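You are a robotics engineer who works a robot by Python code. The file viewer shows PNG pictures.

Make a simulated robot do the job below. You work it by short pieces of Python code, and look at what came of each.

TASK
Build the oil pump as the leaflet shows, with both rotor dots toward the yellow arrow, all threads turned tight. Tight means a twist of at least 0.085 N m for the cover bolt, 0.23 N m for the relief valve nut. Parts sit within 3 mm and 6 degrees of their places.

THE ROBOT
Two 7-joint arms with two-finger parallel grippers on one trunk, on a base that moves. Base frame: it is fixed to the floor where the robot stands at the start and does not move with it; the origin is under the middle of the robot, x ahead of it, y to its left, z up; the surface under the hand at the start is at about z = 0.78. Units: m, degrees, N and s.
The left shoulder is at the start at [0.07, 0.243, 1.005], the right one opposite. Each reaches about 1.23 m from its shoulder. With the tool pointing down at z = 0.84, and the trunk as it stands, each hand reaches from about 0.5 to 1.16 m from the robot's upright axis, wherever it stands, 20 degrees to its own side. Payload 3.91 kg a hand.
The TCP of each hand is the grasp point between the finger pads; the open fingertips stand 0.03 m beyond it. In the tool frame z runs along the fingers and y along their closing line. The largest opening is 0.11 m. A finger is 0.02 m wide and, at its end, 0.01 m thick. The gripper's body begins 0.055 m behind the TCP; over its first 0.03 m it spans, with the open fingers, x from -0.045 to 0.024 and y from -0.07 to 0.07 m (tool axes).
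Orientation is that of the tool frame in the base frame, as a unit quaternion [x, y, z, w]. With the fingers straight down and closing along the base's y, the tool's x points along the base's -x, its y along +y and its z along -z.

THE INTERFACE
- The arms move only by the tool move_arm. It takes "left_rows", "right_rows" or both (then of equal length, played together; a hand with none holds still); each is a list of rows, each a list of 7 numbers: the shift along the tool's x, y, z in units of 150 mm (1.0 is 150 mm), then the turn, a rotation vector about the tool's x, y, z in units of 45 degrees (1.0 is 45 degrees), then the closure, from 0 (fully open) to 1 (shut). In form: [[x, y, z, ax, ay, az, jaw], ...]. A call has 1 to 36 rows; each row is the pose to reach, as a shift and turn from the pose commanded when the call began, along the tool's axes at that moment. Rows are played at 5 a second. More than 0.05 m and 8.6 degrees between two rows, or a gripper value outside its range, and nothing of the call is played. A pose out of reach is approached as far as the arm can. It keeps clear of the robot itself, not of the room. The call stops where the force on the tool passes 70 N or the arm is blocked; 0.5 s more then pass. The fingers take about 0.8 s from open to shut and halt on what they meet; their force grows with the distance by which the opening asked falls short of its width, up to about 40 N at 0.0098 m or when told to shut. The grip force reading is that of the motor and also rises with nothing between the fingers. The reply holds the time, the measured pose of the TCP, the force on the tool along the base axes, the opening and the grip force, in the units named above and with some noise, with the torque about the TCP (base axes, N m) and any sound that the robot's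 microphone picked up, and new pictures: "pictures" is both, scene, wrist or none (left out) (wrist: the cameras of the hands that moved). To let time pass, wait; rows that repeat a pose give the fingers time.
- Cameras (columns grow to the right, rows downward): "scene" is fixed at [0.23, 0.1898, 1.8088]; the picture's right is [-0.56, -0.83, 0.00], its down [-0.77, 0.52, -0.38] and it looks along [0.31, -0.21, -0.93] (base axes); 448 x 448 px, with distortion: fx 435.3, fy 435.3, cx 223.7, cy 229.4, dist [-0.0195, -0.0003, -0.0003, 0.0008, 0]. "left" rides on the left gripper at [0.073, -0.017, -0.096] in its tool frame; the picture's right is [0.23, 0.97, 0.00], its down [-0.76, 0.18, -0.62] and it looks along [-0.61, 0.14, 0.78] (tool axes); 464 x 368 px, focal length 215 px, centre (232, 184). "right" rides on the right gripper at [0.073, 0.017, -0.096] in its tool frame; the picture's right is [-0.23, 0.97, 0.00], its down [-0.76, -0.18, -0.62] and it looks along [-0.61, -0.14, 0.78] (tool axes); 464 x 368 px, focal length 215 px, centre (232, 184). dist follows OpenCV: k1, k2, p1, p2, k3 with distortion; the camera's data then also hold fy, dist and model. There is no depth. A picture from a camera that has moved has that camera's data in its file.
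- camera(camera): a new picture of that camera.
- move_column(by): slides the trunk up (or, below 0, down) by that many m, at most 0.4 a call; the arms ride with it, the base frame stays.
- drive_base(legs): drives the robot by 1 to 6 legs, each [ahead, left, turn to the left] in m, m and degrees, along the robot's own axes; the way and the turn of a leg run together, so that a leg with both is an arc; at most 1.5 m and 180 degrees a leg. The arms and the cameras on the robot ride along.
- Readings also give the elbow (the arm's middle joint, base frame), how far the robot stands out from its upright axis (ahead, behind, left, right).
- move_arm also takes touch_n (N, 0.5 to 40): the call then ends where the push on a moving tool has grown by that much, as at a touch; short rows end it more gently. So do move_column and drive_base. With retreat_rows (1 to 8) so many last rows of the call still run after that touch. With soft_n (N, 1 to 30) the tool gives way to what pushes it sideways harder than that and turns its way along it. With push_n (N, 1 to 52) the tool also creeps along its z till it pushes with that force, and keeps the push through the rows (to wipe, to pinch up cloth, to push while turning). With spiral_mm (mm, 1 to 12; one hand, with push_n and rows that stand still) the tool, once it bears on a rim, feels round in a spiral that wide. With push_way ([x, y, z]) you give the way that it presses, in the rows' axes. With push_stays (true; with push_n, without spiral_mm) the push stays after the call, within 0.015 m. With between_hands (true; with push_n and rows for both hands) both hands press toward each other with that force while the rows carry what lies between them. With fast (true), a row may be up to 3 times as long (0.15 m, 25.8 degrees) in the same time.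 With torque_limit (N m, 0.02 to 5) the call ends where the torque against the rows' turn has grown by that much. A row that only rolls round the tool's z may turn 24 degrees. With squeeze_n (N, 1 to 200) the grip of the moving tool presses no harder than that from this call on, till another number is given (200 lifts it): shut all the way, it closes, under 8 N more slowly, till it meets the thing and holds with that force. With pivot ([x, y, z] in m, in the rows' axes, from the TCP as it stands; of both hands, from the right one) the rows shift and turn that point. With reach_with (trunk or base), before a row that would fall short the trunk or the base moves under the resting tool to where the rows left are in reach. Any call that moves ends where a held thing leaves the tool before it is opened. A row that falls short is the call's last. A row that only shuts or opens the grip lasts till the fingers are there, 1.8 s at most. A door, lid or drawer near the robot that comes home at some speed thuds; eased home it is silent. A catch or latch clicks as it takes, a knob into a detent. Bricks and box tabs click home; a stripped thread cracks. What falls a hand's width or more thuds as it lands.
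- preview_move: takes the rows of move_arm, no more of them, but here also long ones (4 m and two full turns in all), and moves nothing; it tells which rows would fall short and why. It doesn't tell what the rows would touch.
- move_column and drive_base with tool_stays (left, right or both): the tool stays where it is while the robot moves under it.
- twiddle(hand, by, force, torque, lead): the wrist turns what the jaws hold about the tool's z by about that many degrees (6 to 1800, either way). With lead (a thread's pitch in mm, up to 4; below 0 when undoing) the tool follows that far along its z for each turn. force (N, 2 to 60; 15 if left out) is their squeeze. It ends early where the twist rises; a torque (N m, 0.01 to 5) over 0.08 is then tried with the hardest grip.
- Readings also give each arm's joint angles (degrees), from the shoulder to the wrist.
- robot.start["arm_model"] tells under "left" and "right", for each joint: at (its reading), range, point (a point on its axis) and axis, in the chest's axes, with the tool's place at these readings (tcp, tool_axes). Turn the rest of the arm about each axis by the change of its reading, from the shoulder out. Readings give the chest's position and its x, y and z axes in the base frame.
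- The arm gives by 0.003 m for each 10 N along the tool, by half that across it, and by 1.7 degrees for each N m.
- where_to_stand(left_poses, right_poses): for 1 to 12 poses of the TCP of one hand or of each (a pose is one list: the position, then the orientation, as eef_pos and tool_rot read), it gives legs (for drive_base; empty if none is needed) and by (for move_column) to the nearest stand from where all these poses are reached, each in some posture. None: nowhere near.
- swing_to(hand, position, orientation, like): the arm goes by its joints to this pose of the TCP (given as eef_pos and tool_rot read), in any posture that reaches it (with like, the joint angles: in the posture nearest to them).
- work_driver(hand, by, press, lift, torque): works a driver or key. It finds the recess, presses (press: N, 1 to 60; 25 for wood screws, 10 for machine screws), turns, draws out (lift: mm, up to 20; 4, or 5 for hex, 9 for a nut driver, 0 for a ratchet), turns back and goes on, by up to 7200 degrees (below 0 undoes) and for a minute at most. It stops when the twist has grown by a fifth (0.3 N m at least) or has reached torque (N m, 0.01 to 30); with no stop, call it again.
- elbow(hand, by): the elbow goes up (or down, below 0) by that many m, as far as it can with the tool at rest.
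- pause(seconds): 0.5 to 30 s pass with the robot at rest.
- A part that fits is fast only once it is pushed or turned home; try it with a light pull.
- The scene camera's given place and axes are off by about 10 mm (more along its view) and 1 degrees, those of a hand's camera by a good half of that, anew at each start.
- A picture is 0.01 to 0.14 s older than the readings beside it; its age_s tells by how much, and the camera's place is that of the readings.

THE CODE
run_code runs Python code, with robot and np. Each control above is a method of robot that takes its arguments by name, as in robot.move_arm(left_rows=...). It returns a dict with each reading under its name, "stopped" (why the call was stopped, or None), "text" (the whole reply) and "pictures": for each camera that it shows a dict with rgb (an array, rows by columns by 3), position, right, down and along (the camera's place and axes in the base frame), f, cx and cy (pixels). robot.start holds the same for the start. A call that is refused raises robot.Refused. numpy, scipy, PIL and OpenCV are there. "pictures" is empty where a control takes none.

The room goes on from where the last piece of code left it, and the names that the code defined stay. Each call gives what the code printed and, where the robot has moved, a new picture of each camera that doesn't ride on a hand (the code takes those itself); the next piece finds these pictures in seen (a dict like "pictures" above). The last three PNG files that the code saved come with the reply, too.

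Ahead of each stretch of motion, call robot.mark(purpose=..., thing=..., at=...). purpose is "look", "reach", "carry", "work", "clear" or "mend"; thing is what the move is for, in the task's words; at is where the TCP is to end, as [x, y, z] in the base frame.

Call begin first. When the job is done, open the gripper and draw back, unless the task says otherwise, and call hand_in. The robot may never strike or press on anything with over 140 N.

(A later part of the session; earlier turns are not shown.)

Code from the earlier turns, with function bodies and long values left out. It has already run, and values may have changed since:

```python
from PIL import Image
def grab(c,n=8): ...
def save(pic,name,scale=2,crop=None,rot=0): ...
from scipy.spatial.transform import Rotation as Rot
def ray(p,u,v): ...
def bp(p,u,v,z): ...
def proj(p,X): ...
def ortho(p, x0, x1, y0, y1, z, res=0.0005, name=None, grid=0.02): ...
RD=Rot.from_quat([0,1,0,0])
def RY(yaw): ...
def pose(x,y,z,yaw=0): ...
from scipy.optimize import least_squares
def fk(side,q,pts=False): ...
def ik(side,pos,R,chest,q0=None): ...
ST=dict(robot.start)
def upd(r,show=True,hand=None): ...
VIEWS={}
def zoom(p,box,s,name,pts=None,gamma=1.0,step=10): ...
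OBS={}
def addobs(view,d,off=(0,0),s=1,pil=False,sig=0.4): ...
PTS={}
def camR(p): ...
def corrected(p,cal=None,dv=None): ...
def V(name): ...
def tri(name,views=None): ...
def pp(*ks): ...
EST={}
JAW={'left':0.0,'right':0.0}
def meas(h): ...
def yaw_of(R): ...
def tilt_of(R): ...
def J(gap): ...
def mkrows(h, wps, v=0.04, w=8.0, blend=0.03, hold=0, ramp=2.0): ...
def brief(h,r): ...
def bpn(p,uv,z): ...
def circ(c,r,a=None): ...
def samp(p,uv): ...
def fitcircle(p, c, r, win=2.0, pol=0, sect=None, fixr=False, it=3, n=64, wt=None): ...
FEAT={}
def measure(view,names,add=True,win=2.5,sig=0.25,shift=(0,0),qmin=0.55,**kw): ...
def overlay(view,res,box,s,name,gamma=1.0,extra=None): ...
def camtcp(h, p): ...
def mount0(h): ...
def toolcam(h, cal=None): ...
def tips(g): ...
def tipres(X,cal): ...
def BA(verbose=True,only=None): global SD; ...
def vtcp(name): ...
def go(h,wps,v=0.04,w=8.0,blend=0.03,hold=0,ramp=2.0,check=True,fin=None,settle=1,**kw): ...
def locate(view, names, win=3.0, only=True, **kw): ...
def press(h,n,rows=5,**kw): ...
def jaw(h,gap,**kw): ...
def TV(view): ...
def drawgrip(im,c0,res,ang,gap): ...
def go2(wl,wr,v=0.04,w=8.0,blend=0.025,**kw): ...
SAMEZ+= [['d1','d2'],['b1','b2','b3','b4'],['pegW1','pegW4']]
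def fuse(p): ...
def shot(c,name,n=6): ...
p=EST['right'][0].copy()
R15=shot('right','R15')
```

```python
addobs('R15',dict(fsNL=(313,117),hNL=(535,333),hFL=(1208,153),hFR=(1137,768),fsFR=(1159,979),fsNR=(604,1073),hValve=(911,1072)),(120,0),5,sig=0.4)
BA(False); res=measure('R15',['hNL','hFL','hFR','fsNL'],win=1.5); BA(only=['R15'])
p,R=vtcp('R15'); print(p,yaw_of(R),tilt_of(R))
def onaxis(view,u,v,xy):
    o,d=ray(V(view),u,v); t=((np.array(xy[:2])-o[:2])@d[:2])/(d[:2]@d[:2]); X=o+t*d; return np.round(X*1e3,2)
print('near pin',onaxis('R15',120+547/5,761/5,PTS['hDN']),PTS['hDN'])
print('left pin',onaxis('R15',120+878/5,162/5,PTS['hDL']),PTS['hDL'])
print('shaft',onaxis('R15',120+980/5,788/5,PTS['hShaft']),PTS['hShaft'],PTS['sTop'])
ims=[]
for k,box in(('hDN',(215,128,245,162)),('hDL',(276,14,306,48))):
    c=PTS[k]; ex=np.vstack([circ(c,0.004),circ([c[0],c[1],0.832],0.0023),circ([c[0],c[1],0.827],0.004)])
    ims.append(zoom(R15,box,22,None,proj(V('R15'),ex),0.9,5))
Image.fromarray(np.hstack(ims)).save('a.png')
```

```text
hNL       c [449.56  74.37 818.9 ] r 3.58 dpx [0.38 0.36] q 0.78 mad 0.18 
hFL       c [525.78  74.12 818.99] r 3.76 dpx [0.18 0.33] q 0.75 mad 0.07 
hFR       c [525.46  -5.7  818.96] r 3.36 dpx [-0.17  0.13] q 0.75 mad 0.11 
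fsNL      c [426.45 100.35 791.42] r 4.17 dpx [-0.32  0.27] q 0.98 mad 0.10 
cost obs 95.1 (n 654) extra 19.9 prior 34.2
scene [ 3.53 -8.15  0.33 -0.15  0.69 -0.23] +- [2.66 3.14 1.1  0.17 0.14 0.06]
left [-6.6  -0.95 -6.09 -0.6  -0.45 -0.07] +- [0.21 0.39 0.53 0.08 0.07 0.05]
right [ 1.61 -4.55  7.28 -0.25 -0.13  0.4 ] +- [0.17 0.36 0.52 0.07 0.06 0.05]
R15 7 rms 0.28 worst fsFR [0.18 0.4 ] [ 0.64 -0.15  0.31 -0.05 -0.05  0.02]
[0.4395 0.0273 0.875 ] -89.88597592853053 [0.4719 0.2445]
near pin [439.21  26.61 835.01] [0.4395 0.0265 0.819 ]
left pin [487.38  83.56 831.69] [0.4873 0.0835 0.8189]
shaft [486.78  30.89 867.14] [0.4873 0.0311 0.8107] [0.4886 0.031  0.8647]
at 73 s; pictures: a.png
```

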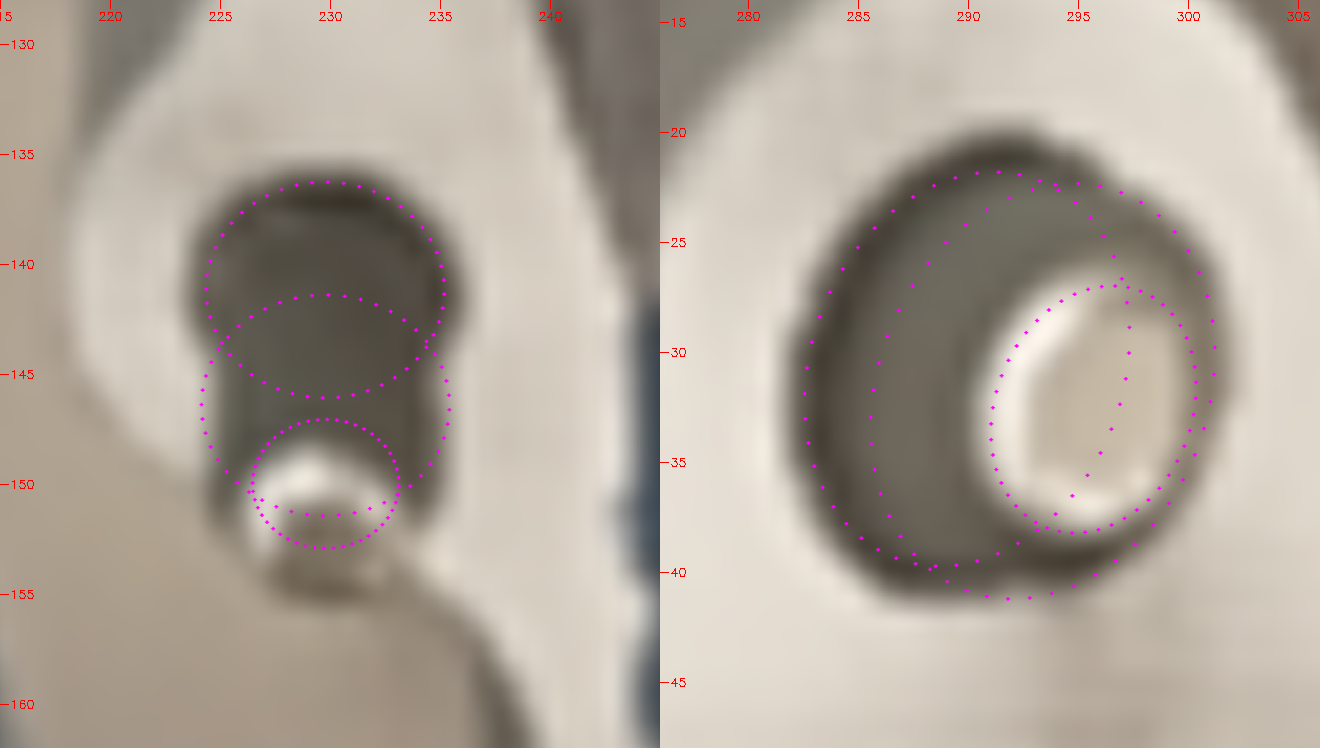

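```python
OBS.pop(('L11','sTop'),None); OBS.pop(('L12','sTop'),None); OBS.pop(('R2','sTop'),None)
EST['right']=vtcp('R15')
r=go('right',[((0.4395,0.0265,0.868),-90,0.0)],v=0.004,ramp=1,hold=2,squeeze_n=20)
r=press('right',26,8)
R16=shot('right','R16')
res=locate('R16',['hNL','hFL','hFR','fsNL'],win=3.5)
```

```text
t=74.3 right pos [440.3  26.4 867.2] est [439.5  26.5 868. ] yaw -90.00 tilt [-0.08 -0.24] F [-0.2, -0.8, -0.7] T [0.01, -0.02, -0.01] gap 0.0001 gf 31.2 q [99.3, 29.0, -93.2, 117.5, -82.7, 87.5, -2.0] stopped: None
   >> right joints allow a turn about the tool's z of: [200.0, -170.0]
t=76.1 right pos [440.   26.3 862. ] est [440.   26.3 862. ] yaw -90.00 tilt [0.32 0.  ] F [0.1, -0.6, 24.6] T [0.03, 0.0, -0.01] gap 0.0001 gf 31.2 q [98.7, 29.1, -93.4, 117.5, -83.4, 87.1, -2.0] stopped: None
   >> right joints allow a turn about the tool's z of: [170.0, -170.0]
hNL       c [449.55  74.42 818.91] r 3.69 dpx [0.33 0.24] q 0.83 mad 0.09 
hFL       c [525.77  74.27 819.  ] r 3.79 dpx [0.12 0.  ] q 0.81 mad 0.08 
hFR       c [525.09  -5.41 818.96] r 2.99 dpx [-0.46 -0.11] q 0.81 mad 0.17 
fsNL      c [426.62 100.54 791.44] r 4.19 dpx [-0.15 -0.18] q 0.91 mad 0.17 
cost obs 98.7 (n 656) extra 20.0 prior 34.4
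scene [ 3.8  -8.25  0.36 -0.16  0.67 -0.23] +- [2.65 3.14 1.1  0.17 0.14 0.06]
left [-6.65 -0.93 -6.07 -0.59 -0.43 -0.07] +- [0.21 0.39 0.53 0.08 0.07 0.05]
right [ 1.54 -4.61  7.27 -0.28 -0.1   0.4 ] +- [0.17 0.36 0.51 0.07 0.06 0.05]
R16 4 rms 0.34 worst hFR [0.46 0.1 ] [-0.36  0.07  0.2  -0.05 -0.01  0.04]
vision tcp [439.33  26.21 862.14] yaw -89.99 tilt [ 0.36 -0.04]  minus est [-0.67 -0.09  0.14]
at 76 s; pictures: scene
```

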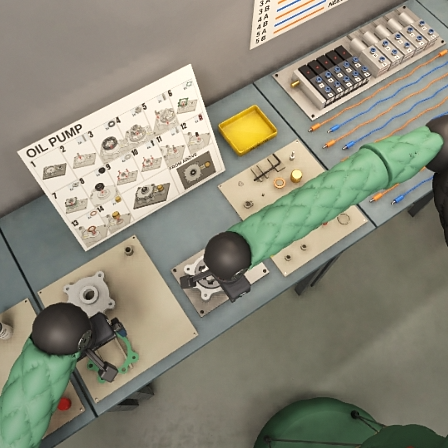

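```python
r=press('right',36,5)
R17=shot('right','R17')
res=locate('R17',['hNL','hFL','hFR','fsNL'],win=3.5)
p,R=vtcp('R17'); EST['right']=(p-[0,0,0.012],R)   # the commanded pose lies deeper by the arm's give
robot.mark(purpose='clear',thing='dowel pin',at=[0.4395,0.0265,0.88])
r=go('right',[((0.4395,0.0265,0.868),-90,0.0),((0.4395,0.0265,0.88),-90,0.03)],v=0.012,ramp=1,hold=1)
R18=shot('right','R18')
res=locate('R18',['hNL','hFL','hFR','fsNL'],win=3.5)
ims=[]
for k in('hDN','hDL'):
    c=PTS[k]; ex=np.vstack([circ(c,0.004),circ([c[0],c[1],0.832],0.0023)]); u=proj(V('R18'),c)[0].astype(int)
    ims.append(zoom(R18,(u[0]-15,u[1]-14,u[0]+15,u[1]+20),22,None,proj(V('R18'),ex),0.9,5))
Image.fromarray(np.hstack(ims)).save('a.png')
```

```text
t=77.3 right pos [439.9  26.4 861.8] est [439.9  26.4 861.8] yaw -90.00 tilt [0.32 0.  ] F [-1.8, 0.4, 35.1] T [0.03, 0.07, -0.02] gap 0.0001 gf 30.8 q [98.6, 29.0, -93.4, 117.4, -83.5, 87.1, -2.1] stopped: None
   >> right joints allow a turn about the tool's z of: [170.0, -170.0]
hNL       c [449.52  74.53 818.89] r 3.62 dpx [0.17 0.05] q 0.84 mad 0.17 
hFL       c [525.67  74.28 818.97] r 3.75 dpx [-0.07  0.03] q 0.78 mad 0.09 
hFR       c [525.47  -5.7  818.94] r 3.53 dpx [0.04 0.1 ] q 0.67 mad 0.07 
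fsNL      c [426.68 100.53 791.41] r 4.19 dpx [-0.07 -0.14] q 0.92 mad 0.13 
cost obs 99.5 (n 664) extra 19.9 prior 34.4
scene [ 3.81 -8.36  0.4  -0.16  0.67 -0.23] +- [2.65 3.14 1.1  0.17 0.14 0.06]
left [-6.66 -0.92 -6.04 -0.59 -0.43 -0.06] +- [0.21 0.39 0.52 0.08 0.07 0.05]
right [ 1.51 -4.61  7.3  -0.27 -0.09  0.4 ] +- [0.17 0.36 0.51 0.07 0.06 0.05]
R17 4 rms 0.13 worst hNL [-0.17 -0.05] [-0.27 -0.03  0.01 -0.01  0.    0.02]
vision tcp [439.29  26.26 861.73] yaw -90.00 tilt [0.35 0.02]  minus est [-0.61 -0.14 -0.07]
t=78.6 right pos [439.6  26.2 878.3] est [439.5  26.5 880. ] yaw -89.84 tilt [-0.41 -0.08] F [0.0, -0.4, -0.3] T [0.02, 0.01, -0.01] gap 0.0305 gf 0.0 q [99.5, 29.1, -92.3, 117.3, -81.6, 88.2, -2.2] stopped: None
   >> right joints allow a turn about the tool's z of: [210.0, -170.0]
hNL       c [449.54  74.51 818.89] r 3.46 dpx [0.18 0.07] q 0.88 mad 0.11 
hFL       c [525.78  74.28 818.97] r 3.72 dpx [ 0.12 -0.02] q 0.73 mad 0.09 
hFR       c [525.23  -5.42 818.93] r 3.02 dpx [-0.21 -0.12] q 0.77 mad 0.22 
fsNL      c [426.56 100.46 791.42] r 4.16 dpx [-0.17  0.05] q 1.00 mad 0.09 
cost obs 100.9 (n 672) extra 19.9 prior 34.4
scene [ 3.88 -8.4   0.41 -0.16  0.67 -0.23] +- [2.65 3.14 1.1  0.17 0.14 0.06]
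left [-6.68 -0.91 -6.04 -0.58 -0.43 -0.06] +- [0.21 0.39 0.52 0.08 0.07 0.05]
right [ 1.49 -4.61  7.29 -0.28 -0.08  0.4 ] +- [0.17 0.36 0.5  0.07 0.06 0.05]
R18 4 rms 0.19 worst hFR [0.21 0.12] [-0.05  0.07  0.07 -0.02 -0.02 -0.  ]
vision tcp [439.2   26.36 878.62] yaw -89.90 tilt [-0.43 -0.11]  minus est [-0.3  -0.14 -1.38]
at 79 s; pictures: scene, a.png
```

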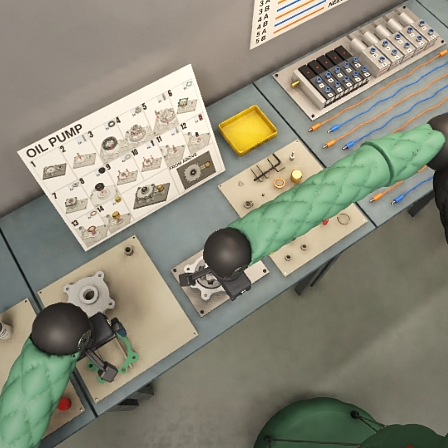

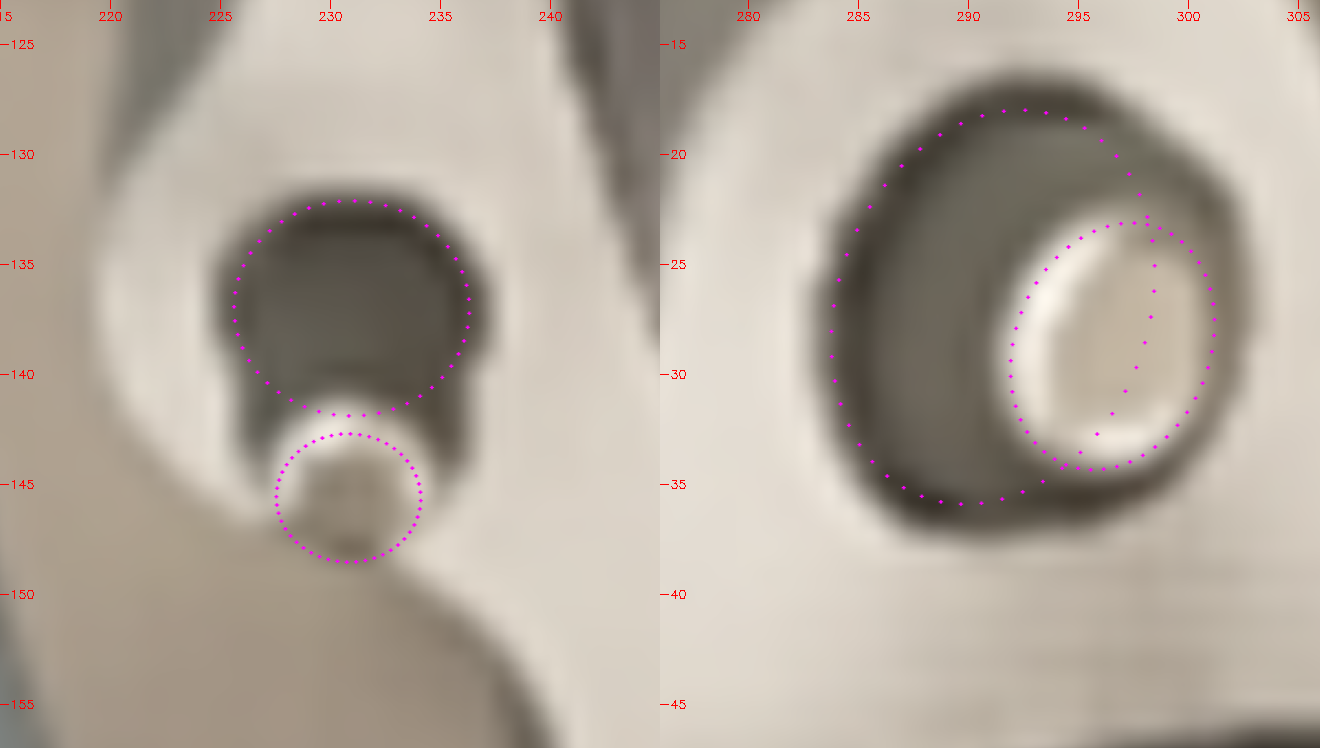

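```python
L17=shot('left','L17')
zoom(V('L17'),(100,20,400,240),5,'a.png',proj(V('L17'),np.array(list(PTS.values()))),0.9)
print(ST['left_finger_gap'])
```

```text
0.1072
at 79 s; pictures: a.png
```

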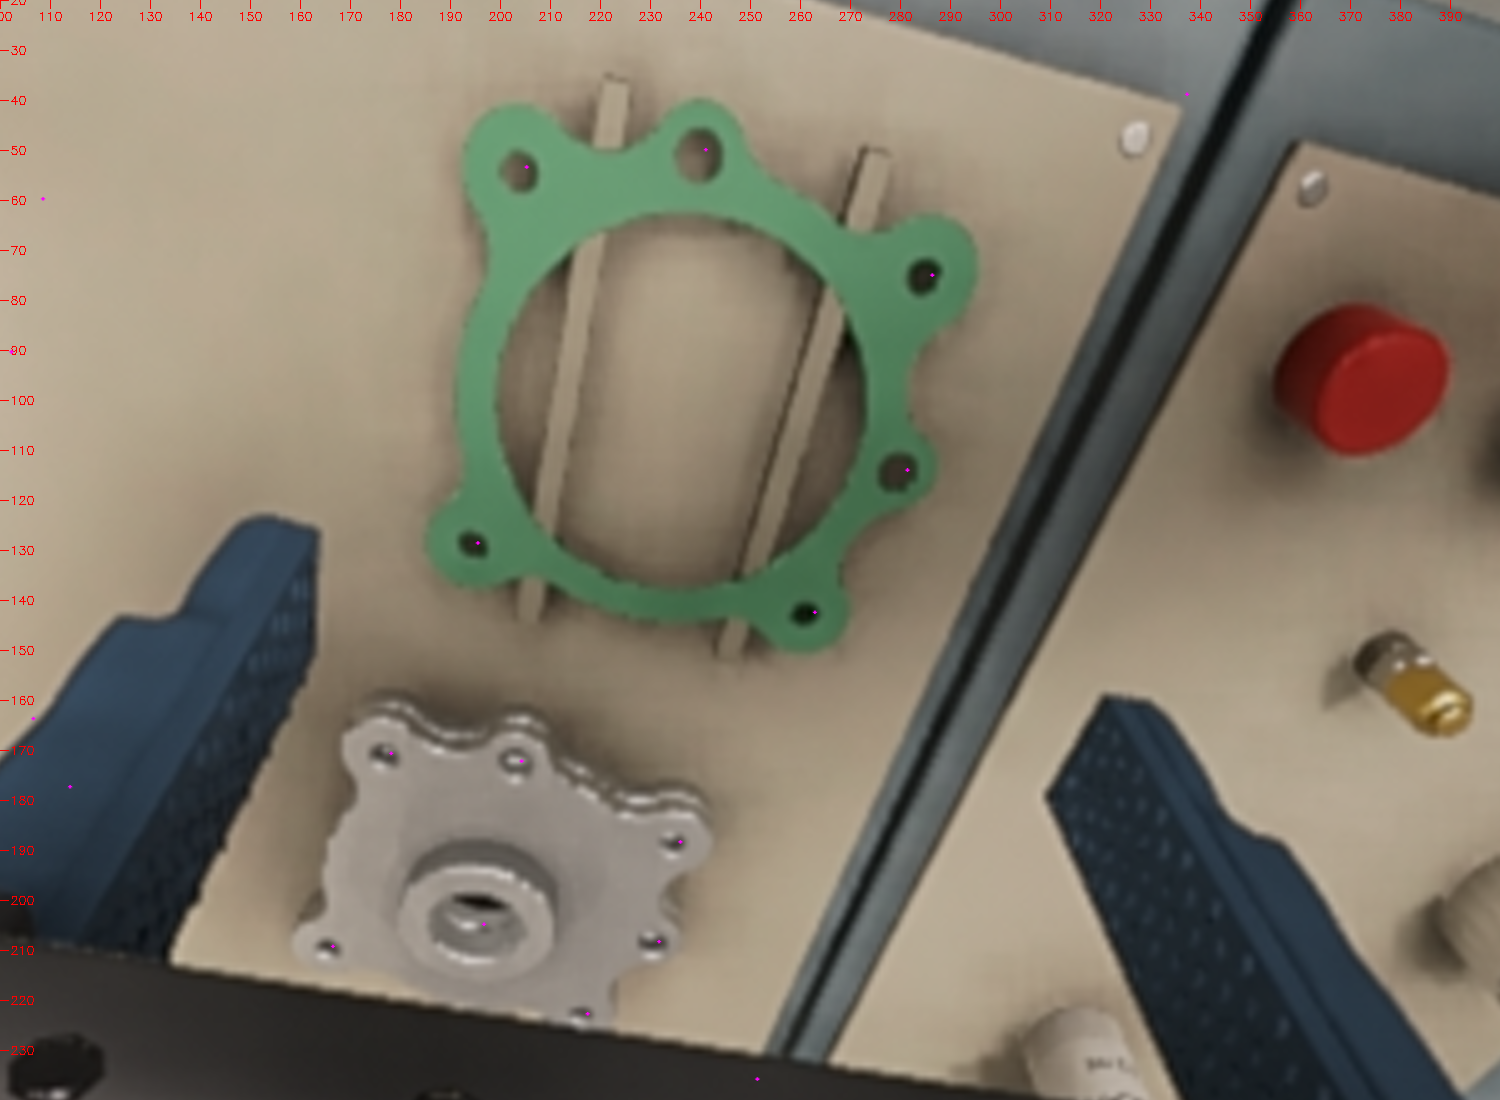

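```python
addobs('L17',dict(gNR=(519,171),gDN=(699,155),gNL=(924,276),gDL=(899,472),gFL=(805,614),gFR=(473,544),tL_NL=(1184,106),cNR=(384,755),cDN=(515,762),cNL=(674,843),cDL=(652,943),cFR=(326,948)),(100,20),5,sig=0.4)
BA(False)
GK=['gFR','gFL','gNL','gNR','gDL','gDN']
for k in GK: FEAT[k]=dict(r=0.0035 if k[1]!='D' else 0.0044,pol=0,wt=(-1,2,-1))
res=measure('L17',GK,win=1.5); BA(only=['L17']); pp(*GK,'tL_NL')
def rigid2(A,B):
    A=np.array(A)[:,:2]; B=np.array(B)[:,:2]; a=A-A.mean(0); b=B-B.mean(0)
    th=np.arctan2((a[:,0]*b[:,1]-a[:,1]*b[:,0]).sum(),(a*b).sum()); R=np.array([[np.cos(th),-np.sin(th)],[np.sin(th),np.cos(th)]])
    t=B.mean(0)-R@A.mean(0); return np.degrees(th),t,(A@R.T+t-B)*1e3,np.sqrt((b*b).sum()/(a*a).sum())
NOM=np.array([[38,-40],[38,40],[-38,40],[-38,-40],[0,49.1],[-47.9,-8.1]])*1e-3
HK6=['hFR','hFL','hNL','hNR','hDL','hDN']; CK=['cFR','cFL','cNL','cNR','cDL','cDN']
for K in(HK6,GK,CK):
    th,t,e,s=rigid2(NOM,[PTS[k] for k in K]); print(K[0],round(th,2),t,np.round(e.ravel(),2),round(s,4),PTS[K[0]][2])
th,gc,_,_=rigid2(NOM,[PTS[k] for k in GK]); gz=PTS['gFR'][2]
f=fitcircle(V('L17'),[gc[0],gc[1],gz],0.039,win=2,wt=(-1,2,-1)); print('inner',f['c'],f['r'])
f=fitcircle(V('L17'),[gc[0],gc[1],gz],0.048,win=2,wt=(1,-2,1),sect=[(-115,-65),(-15,15),(160,170)]); print('outer',f['c'],f['r'])
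ortho(V('L17'),gc[0]-0.065,gc[0]+0.065,gc[1]-0.06,gc[1]+0.07,gz,0.000125,'a.png',0.01)
print(vtcp('L17')[0])
```

```text
gFR       c [500.53 284.22 794.49] r 2.71 dpx [ 0.04 -0.06] q 1.00 mad 0.09 
gFL       c [500.59 363.66 794.5 ] r 2.64 dpx [-0.51  0.  ] q 1.00 mad 0.02 
gNL       c [424.98 363.98 794.49] r 2.84 dpx [-0.34 -0.  ] q 1.00 mad 0.03 
gNR       c [424.95 284.15 794.49] r 3.17 dpx [-0.08  0.28] q 1.00 mad 0.02 
gDL       c [462.85 372.91 794.49] r 3.97 dpx [-0.53 -0.2 ] q 1.00 mad 0.01 
gDN       c [415.03 316.12 794.49] r 4.20 dpx [-0.1   0.26] q 1.00 mad 0.05 
cost obs 106.2 (n 696) extra 20.1 prior 36.5
scene [ 3.   -8.63  0.83 -0.18  0.71 -0.23] +- [2.6  3.03 1.04 0.16 0.14 0.06]
left [-6.71 -0.91 -6.01 -0.58 -0.41 -0.05] +- [0.21 0.38 0.52 0.08 0.06 0.05]
right [ 1.5  -4.6   7.3  -0.27 -0.09  0.41] +- [0.17 0.36 0.5  0.07 0.06 0.05]
L17 12 rms 0.20 worst tL_NL [-0.4  -0.41] [-0.74  0.94  0.02  0.03  0.03  0.06]
gFR [500.6 284.2 794.3] [0.5 0.4 0.9]
gFL [500.5 364.  794.4] [0.4 0.5 0.9]
gNL [425.  364.2 794.3] [0.4 0.5 0.9]
gNR [424.9 284.2 794.3] [0.4 0.4 0.9]
gDL [462.9 373.2 794.3] [0.5 0.5 0.9]
gDN [414.9 316.2 794.3] [0.4 0.4 0.9]
tL_NL [387.9 403.3 784.3] [0.5 0.6 0.6]
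hFR -0.09 [0.4875 0.0344] [ 0.03 -0.04 -0.17  0.11  0.09 -0.06 -0.16  0.01  0.15  0.07  0.05 -0.09] 0.9999 0.8189545564249107
gFR -0.05 [0.4628 0.3242] [ 0.11 -0.1   0.28  0.09 -0.15  0.02 -0.12 -0.02 -0.05  0.1  -0.07 -0.09] 0.9973 0.7943459222329159
cFR -9.08 [0.6036 0.3028] [ 0.06  0.24 -0.11 -0.07  0.07 -0.22 -0.19 -0.02  0.13  0.02  0.03  0.06] 1.0012 0.8006848749761665
inner [0.4627 0.3242 0.7943] 0.039096907827340995
outer [0.4629 0.3244 0.7943] 0.04777295200231168
[0.4635 0.3278 0.9253]
at 79 s; pictures: a.png
```

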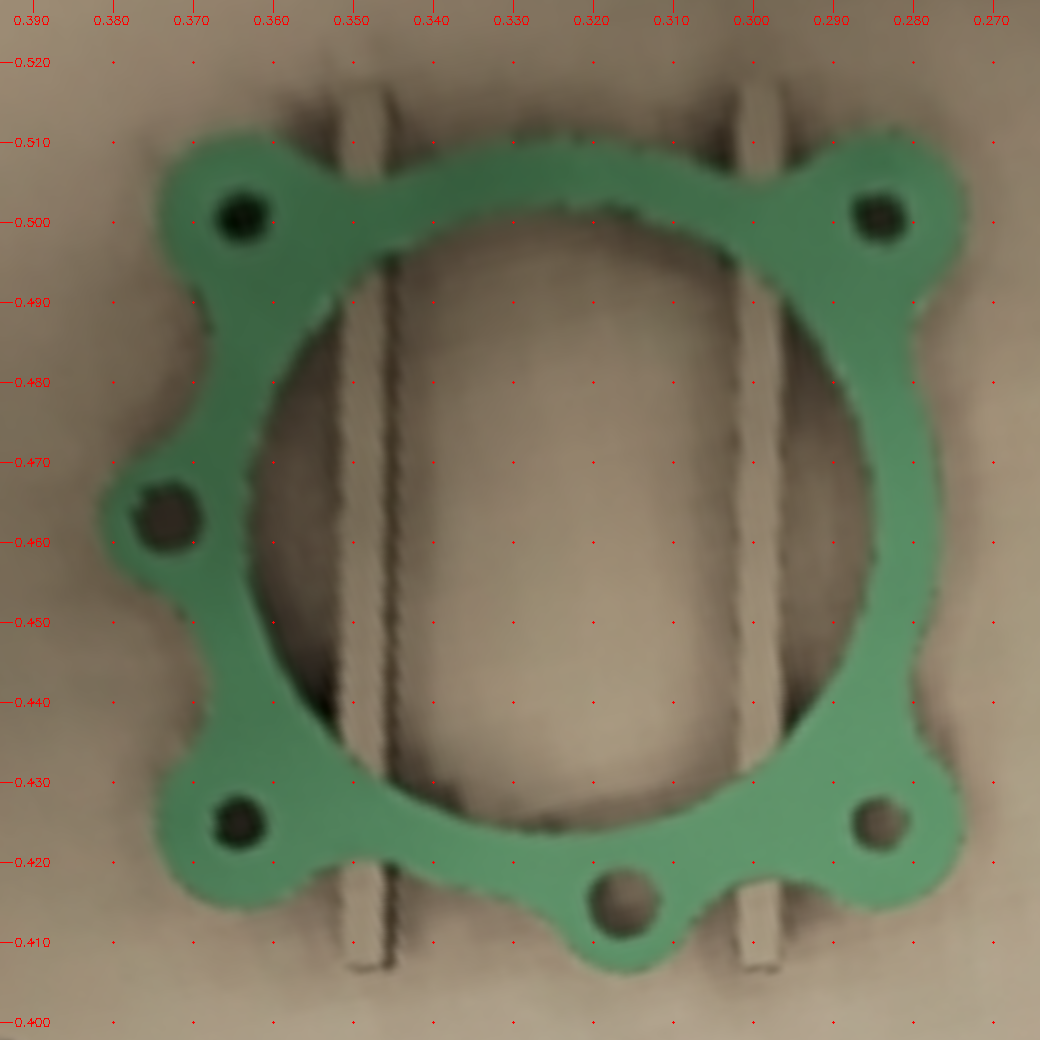

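```python
EST['left']=vtcp('L17'); EST['right']=vtcp('R18'); p=EST['right'][0]
robot.mark(purpose='reach',thing='gasket',at=[0.4628,0.3292,0.821])
rl,el,jl=mkrows('left',[((0.4628,0.3292,0.836),0,0.11)],0.015)
for i,x in enumerate(rl): x[6]=J(0.102) if i<2 else 0.0
rr,er,jr=mkrows('right',[((p[0],p[1]-0.01,0.925),-85,0.035),((0.467,-0.19,0.925),0,0.06)],0.04,blend=0.025)
n=max(len(rl),len(rr)); rl+=[rl[-1]]*(n-len(rl)); rr+=[rr[-1]]*(n-len(rr))
print(robot.preview_move(left_rows=rl,right_rows=rr)['text'])
r=upd(robot.move_arm(left_rows=rl,right_rows=rr),False); JAW['left'],JAW['right']=0.0,jr; EST['left'],EST['right']=el,er
brief('left',r); brief('right',r)
L18=shot('left','L18'); R19=shot('right','R19')
res=locate('L18',['gNR','gNL','gDN','gFR','gFL','gDL'],win=3)
overlay('L18',res,(110,50,380,240),5.5,'a.png',0.9)
```

```text
every row is in reach
t=82.0 left pos [463.8 329.6 835. ] est [462.8 329.2 836. ] yaw -0.23 tilt [0.11 0.11] F [0.0, 0.2, 1.0] T [0.02, 0.01, -0.02] gap 0.11 gf 0.0 q [89.0, 66.1, -85.5, 122.2, 91.1, -93.1, 56.1] stopped: None
   >> left joints allow a turn about the tool's z of: [220.0, -110.0]
   >> right joints allow a turn about the tool's z of: [280.0, -60.0]
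t=82.0 right pos [ 467.9 -189.9  925.6] est [ 467. -190.  925.] yaw -0.23 tilt [-0.11 -0.11] F [0.3, 0.4, -0.3] T [0.0, -0.03, -0.01] gap 0.0603 gf 0.1 q [97.7, 51.5, -85.3, 120.7, -80.8, 96.6, -110.0] stopped: None
   >> left joints allow a turn about the tool's z of: [220.0, -110.0]
   >> right joints allow a turn about the tool's z of: [280.0, -60.0]
gNR       c [425.09 284.48 794.14] r 3.33 dpx [0.06 0.06] q 1.00 mad 0.10 
gNL       c [425.16 364.26 794.14] r 3.10 dpx [-0.02 -0.  ] q 0.88 mad 0.11 
gDN       c [415.15 316.35 794.14] r 4.36 dpx [0.01 0.02] q 1.00 mad 0.10 
gFR       c [500.77 284.29 794.14] r 3.07 dpx [-0.03 -0.02] q 1.00 mad 0.10 
gFL       c [500.71 364.21 794.15] r 2.88 dpx [0.02 0.02] q 0.91 mad 0.09 
gDL       c [462.94 373.14 794.14] r 4.13 dpx [-0.04 -0.07] q 0.98 mad 0.10 
cost obs 106.7 (n 708) extra 20.3 prior 37.2
scene [ 2.93 -8.68  0.71 -0.18  0.72 -0.21] +- [2.59 3.01 1.01 0.16 0.14 0.06]
left [-6.69 -0.93 -6.06 -0.59 -0.42 -0.05] +- [0.2  0.38 0.51 0.08 0.06 0.05]
right [ 1.52 -4.6   7.27 -0.27 -0.1   0.41] +- [0.17 0.36 0.5  0.07 0.06 0.05]
L18 6 rms 0.05 worst gNR [-0.07 -0.05] [-0.62 -0.39  0.41 -0.    0.01 -0.  ]
vision tcp [463.5  328.75 835.3 ] yaw -0.20 tilt [0.06 0.02]  minus est [ 0.7  -0.45 -0.7 ]
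at 82 s; pictures: scene, a.png
```

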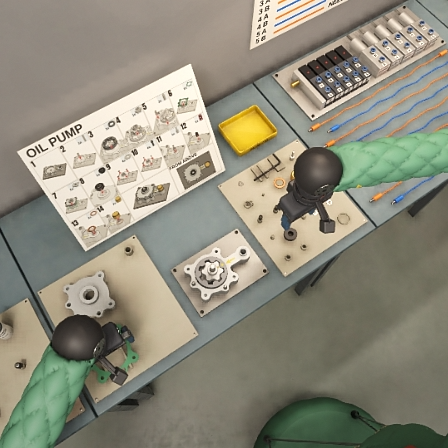

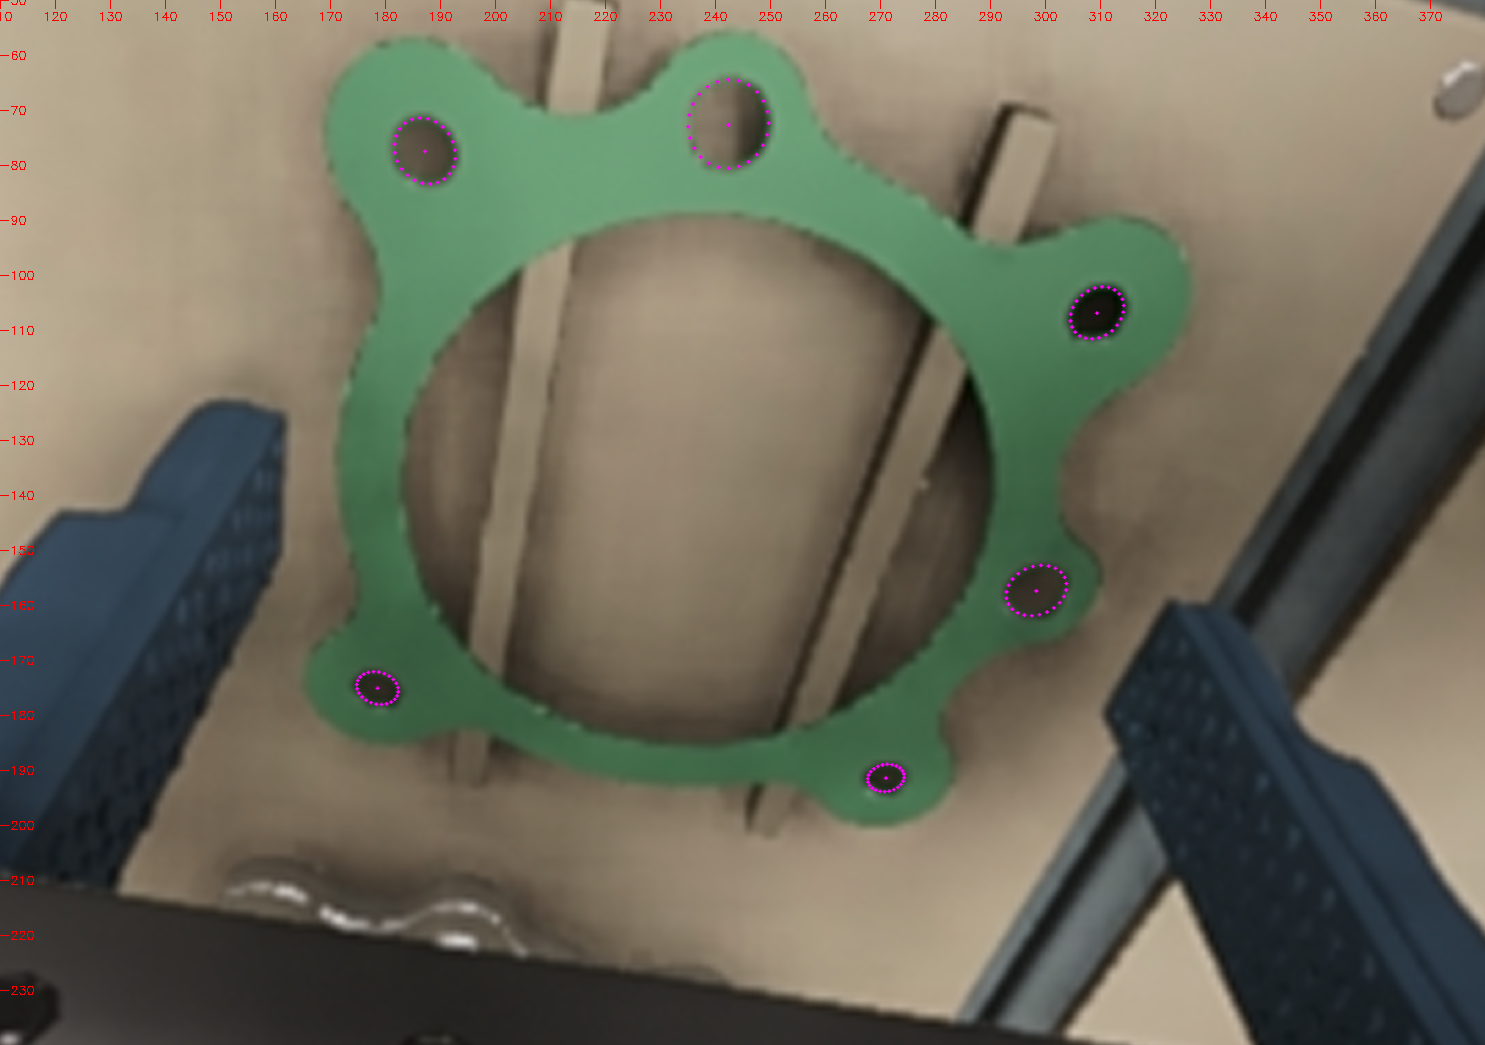

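```python
EST['left']=vtcp('L18')
r=go('left',[((0.4629,0.3293,0.830),0,None),((0.4629,0.3293,0.8210),0,None)],v=0.006,ramp=1,blend=0.002,fin=0.085,squeeze_n=12)
L19=shot('left','L19')
zoom(V('L19'),(110,50,380,240),5.5,'a.png',proj(V('L19'),np.array([PTS[k] for k in GK])),0.9)
```

```text
t=84.0 left pos [460.1 329.2 822.7] est [462.9 329.3 821. ] yaw 0.34 tilt [-0.11 -0.  ] F [-0.4, 0.3, 0.1] T [0.02, 0.01, 0.01] gap 0.1052 gf 10.7 q [87.8, 66.3, -85.8, 122.3, 90.2, -92.2, 56.4] stopped: None
   >> left joints allow a turn about the tool's z of: [220.0, -110.0]
at 84 s; pictures: scene, a.png
```

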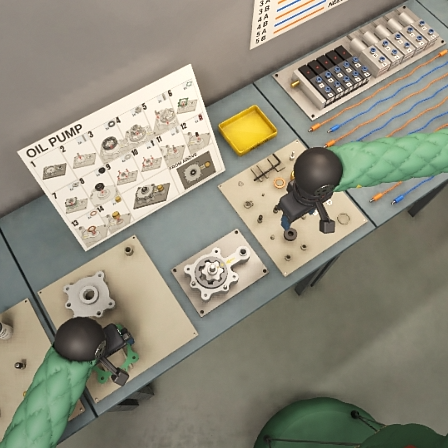

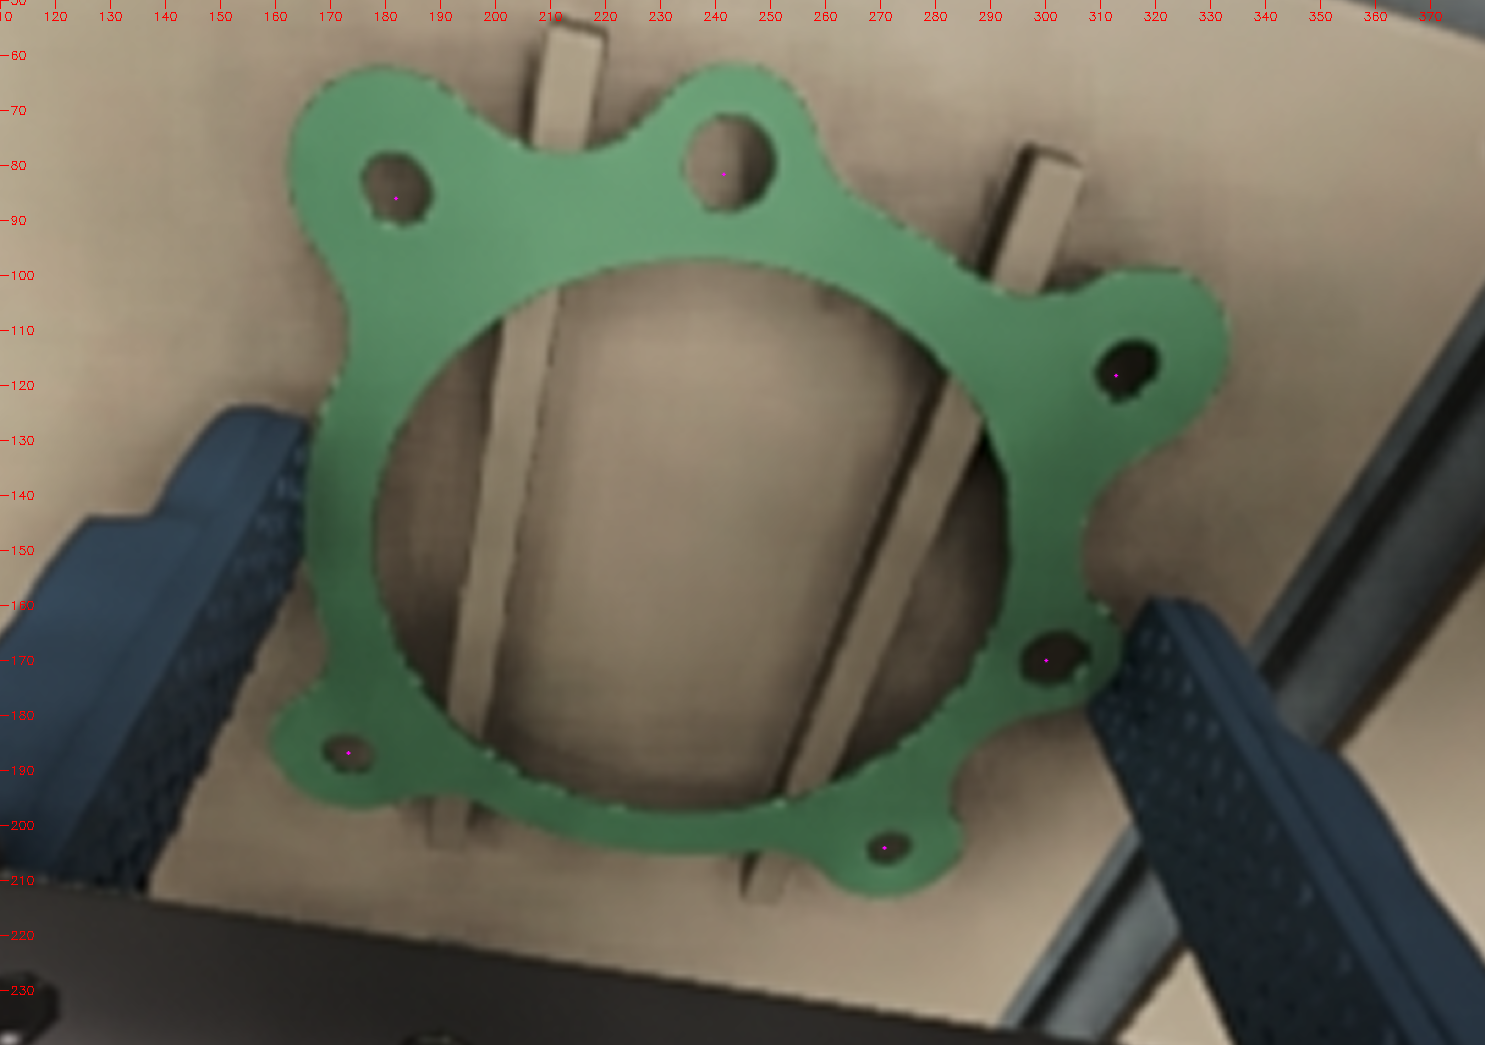

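```python
def heldpose(view,model,x0,r,names=None,free_tilt=True,win=3,**kw):
    # model: Nx3 points in the part's frame (z up); x0: part pose in the tool frame [x,y,z (mm), rx,ry,rz (deg)] about the flipped frame
    tv=TV(view); F=RD.inv()
    def P(x): return (F*Rot.from_euler('xyz',x[3:],degrees=True)).apply(model)+x[:3]*1e-3
    x=np.array(x0,float)
    for w in (win,1.5):
        X=P(x); uv=[];ok=[]
        for i in range(len(model)):
            f=fitcircle(tv,X[i],r[i],win=w,**kw)
            if f and f['q']>0.55: uv.append(f['uv']); ok.append(i)
        uv=np.array(uv)
        s=least_squares(lambda y:np.r_[((proj(tv,P(y)[ok])-uv)/0.2).ravel(),(y[3:5]-x0[3:5])/(2 if free_tilt else 0.01)],x,loss='soft_l1'); x=s.x
    print(view,'held pose',np.round(x,2),'used',ok,'res',np.round(s.fun[:-2]*0.2,2))
    return x,P(x)
GM=np.c_[NOM,np.zeros(6)]*np.array([0.9975,0.9975,1]); GR=[0.0031]*4+[0.0043]*2
xg,Xg=heldpose('L19',GM,np.array([0,-5,27,0,0,0.]),GR,wt=(-1,2,-1))
robot.mark(purpose='carry',thing='gasket',at=[0.4875,0.0394,0.849])
p=EST['left'][0]
r=go('left',[((p[0],p[1],0.86),0,None),((0.47,0.25,0.92),0,None),((0.4875,0.0394,0.92),0,None),((0.4875,0.0394,0.868),0,None)],v=0.032,blend=0.02)
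L20=shot('left','L20')
xg,Xg=heldpose('L20',GM,xg,GR,wt=(-1,2,-1))
zoom(V('L20'),(60,30,400,240),4.4,'a.png',proj(V('L20'),np.array(list(PTS.values()))),0.9)
```

```text
L19 held pose [-0.12 -5.16 26.39 -0.23 -0.03 -0.51] used [0, 1, 2, 3, 4, 5] res [-0.05 -0.06 -0.03  0.03 -0.07 -0.07 -0.02 -0.01  0.16 -0.01  0.05  0.11]
t=88.1 left pos [486.5  40.7 868.8] est [487.5  39.4 868. ] yaw 0.34 tilt [-0.11 -0.  ] F [-0.1, 0.6, 0.0] T [0.0, -0.01, 0.03] gap 0.1052 gf 9.7 q [91.6, 35.3, -85.0, 115.0, 93.3, -94.7, 80.3] stopped: None
   >> left joints allow a turn about the tool's z of: [250.0, -90.0]
L20 held pose [-0.05 -5.07 26.45 -0.31 -0.26 -0.62] used [0, 1, 2, 3, 4, 5] res [-0.01  0.1   0.02 -0.05  0.1   0.11  0.11 -0.22 -0.   -0.1  -0.35  0.11]
at 88 s; pictures: scene, a.png
```

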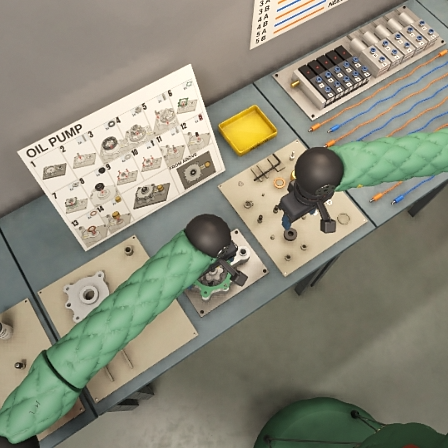

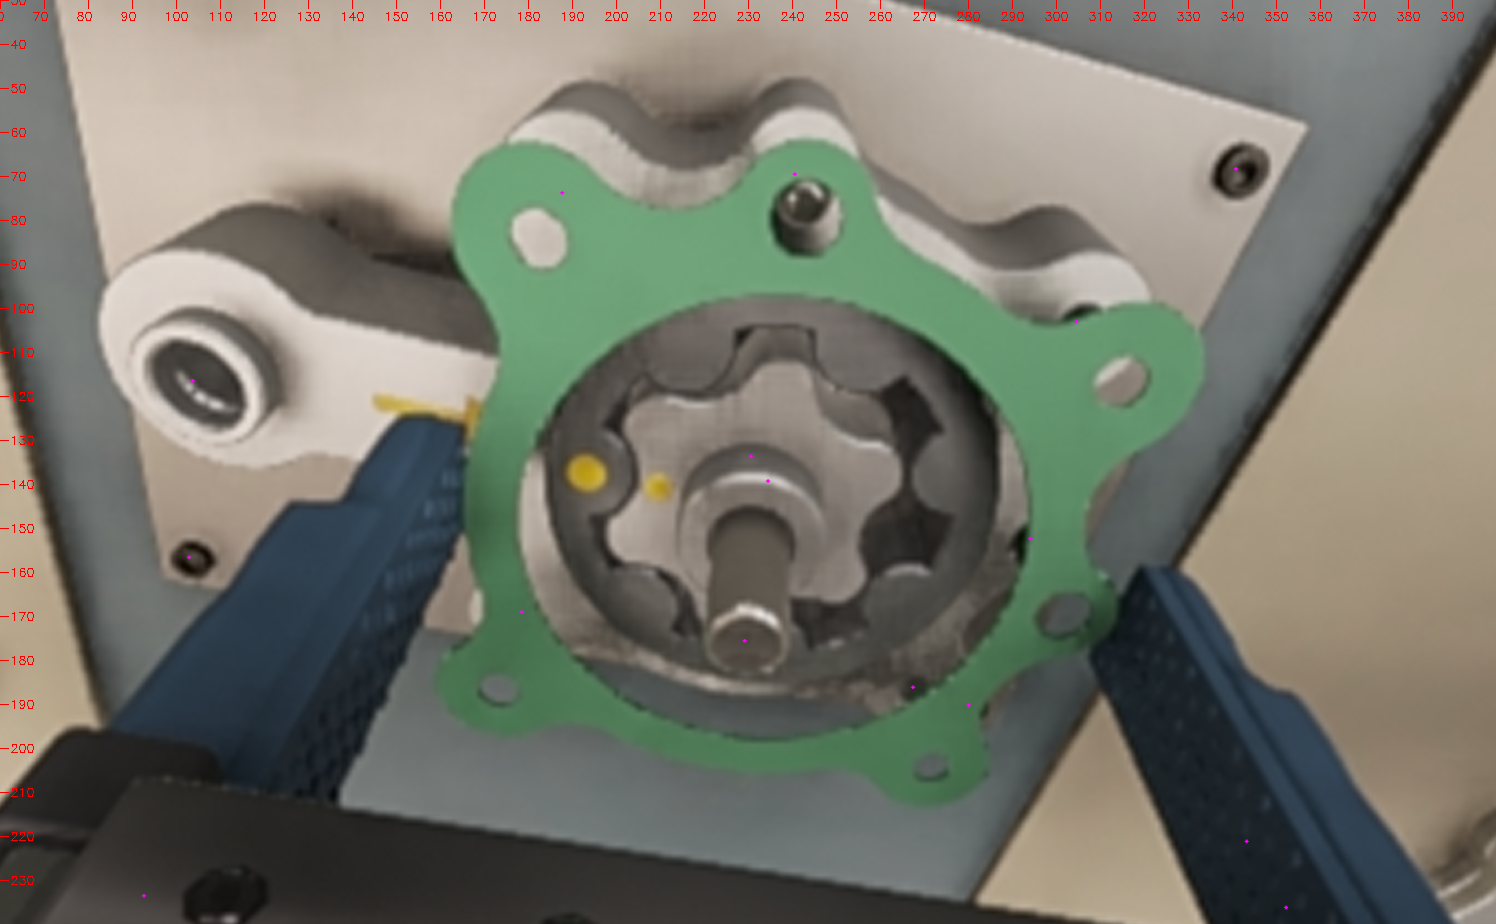

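```python
addobs('L20',dict(fsNL=(1242,171),fsFR=(192,559),hValve=(195,385),oDot2=(586,473),iDot2=(658,487)),(60,30),4.4,sig=0.35)
addobs('L16',dict(oDot2=(606,553)),(70,20),4.5,sig=0.3); addobs('R2',dict(oDot2=(804,551),iDot2=(891,535)),(280,60),7,sig=0.3); addobs('R15',dict(oDot2=(902,805)),(120,0),5,sig=0.3)
addobs('R3',dict(oDot2=(1385,709),iDot2=(1436,706)),(0,0),3.2)
SAMEZ.append(['oDot2','iDot2'])
BA(False); res=measure('L20',['fsNL','fsFR','hValve'],win=1.5); BA(only=['L20']); pp('oDot2','iDot2','hDN','hDL','hPocket')
p,R=vtcp('L20'); print(p,yaw_of(R),tilt_of(R))
W=R.apply(Xg)+p; print(W)
th,t,e,s=rigid2(W,[PTS[k] for k in HK6]); print('turn',th,'shift',(np.mean([PTS[k] for k in HK6],0)-W.mean(0))*1e3)
c=PTS['hDN']; zoom(V('L20'),(228,62,258,94),25,'a.png',proj(V('L20'),np.vstack([circ([c[0],c[1],0.832],0.0023),circ(W[5],0.0043)])),0.8,5)
```

```text
fsNL      c [426.83 100.39 791.5 ] r 4.48 dpx [-0.22  0.12] q 0.69 mad 0.19 
fsFR      c [548.18 -81.73 791.53] r 4.92 dpx [-0.11 -0.21] q 0.58 mad 0.20 
hValve    c [487.69 -57.46 826.09] r 6.78 dpx [ 0.5  -0.03] q 0.62 mad 0.11 
cost obs 109.1 (n 730) extra 20.2 prior 38.0
scene [ 2.75 -8.7   0.74 -0.18  0.73 -0.22] +- [2.58 3.01 1.01 0.16 0.14 0.06]
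left [-6.69 -0.92 -6.09 -0.59 -0.42 -0.05] +- [0.2  0.38 0.51 0.07 0.06 0.05]
right [ 1.55 -4.6   7.23 -0.27 -0.11  0.41] +- [0.17 0.36 0.5  0.07 0.06 0.04]
L20 5 rms 0.16 worst fsFR [0.22 0.06] [-0.14 -0.82 -0.24 -0.01  0.01  0.01]
oDot2 [487.7   3.1 828.4] [0.2 0.2 0.6]
iDot2 [487.7  14.9 828.4] [0.3 0.3 0.6]
hDN [439.5  26.6 819. ] [0.2 0.2 0.6]
hDL [487.4  83.5 818.9] [0.2 0.2 0.6]
hPocket [487.3  34.2 819. ] [0.2 0.2 0.6]
[0.4876 0.0394 0.8683] 0.3506995486274542 [-0.1347 -0.0152]
[[ 0.5253 -0.0057  0.8422]
 [ 0.5257  0.0741  0.8417]
 [ 0.4499  0.0744  0.8415]
 [ 0.4495 -0.0054  0.842 ]
 [ 0.4878  0.0833  0.8416]
 [ 0.4398  0.0265  0.8418]]
turn 0.16783050478334727 shift [ -0.1274   0.1201 -22.7945]
at 88 s; pictures: a.png
```

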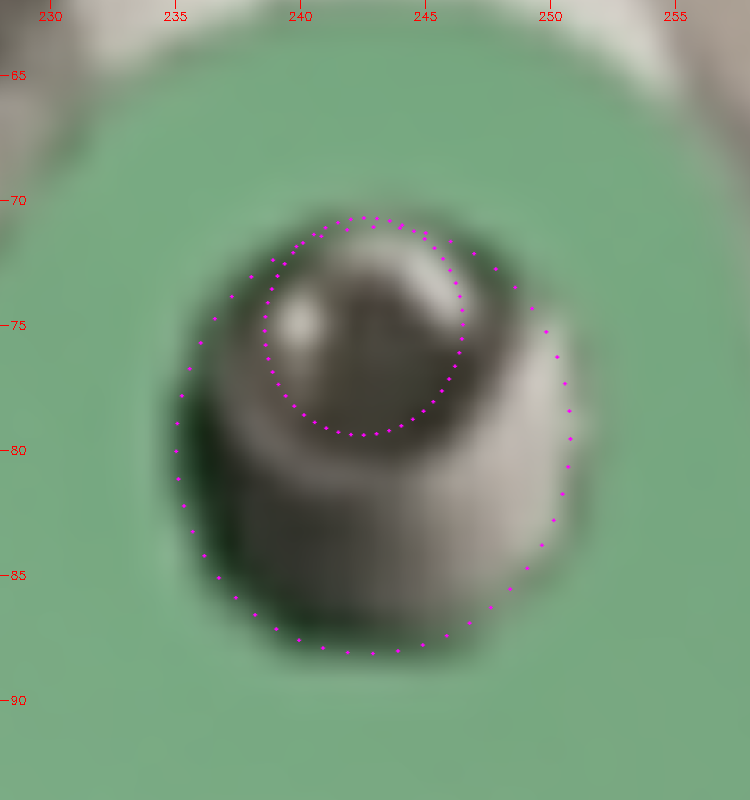

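```python
EST['left']=(p,R); y0=yaw_of(R)
r=go('left',[((p[0]-0.0001,p[1]+0.0001,0.8485),y0+0.15,None)],v=0.003,ramp=1,touch_n=4)
L21=shot('left','L21')
xg2,Xg2=heldpose('L21',GM,xg,GR,wt=(-1,2,-1))
zoom(V('L21'),(60,30,400,240),4.4,'a.png',proj(V('L21'),np.array(list(PTS.values()))),0.9)
```

```text
t=90.6 left pos [488.5  39.4 849.6] est [488.5  39.4 849.6] yaw 0.34 tilt [ 0.   -0.11] F [0.3, 0.8, 1.2] T [-0.08, -0.07, 0.02] gap 0.1052 gf 10.0 q [90.3, 35.5, -85.6, 115.3, 91.8, -93.8, 80.3] stopped: stopped in row 8 (left hand): the force on the tool changed by as much as was asked; the commanded pose now lies on the row's line, as far along as the tool got
   >> left joints allow a turn about the tool's z of: [250.0, -90.0]
   >> stopped in row 8 (left hand): the force on the tool changed by as much as was asked; the commanded pose now lies on the row's line, as far along as the tool got
L21 held pose [-0.01 -5.17 26.24 -0.03  1.43 -0.6 ] used [0, 1, 2, 3, 4, 5] res [-0.01  0.04  0.03  0.07  0.12  0.25  0.09 -0.   -0.09 -0.55 -0.16 -0.07]
at 91 s; pictures: scene, a.png
```

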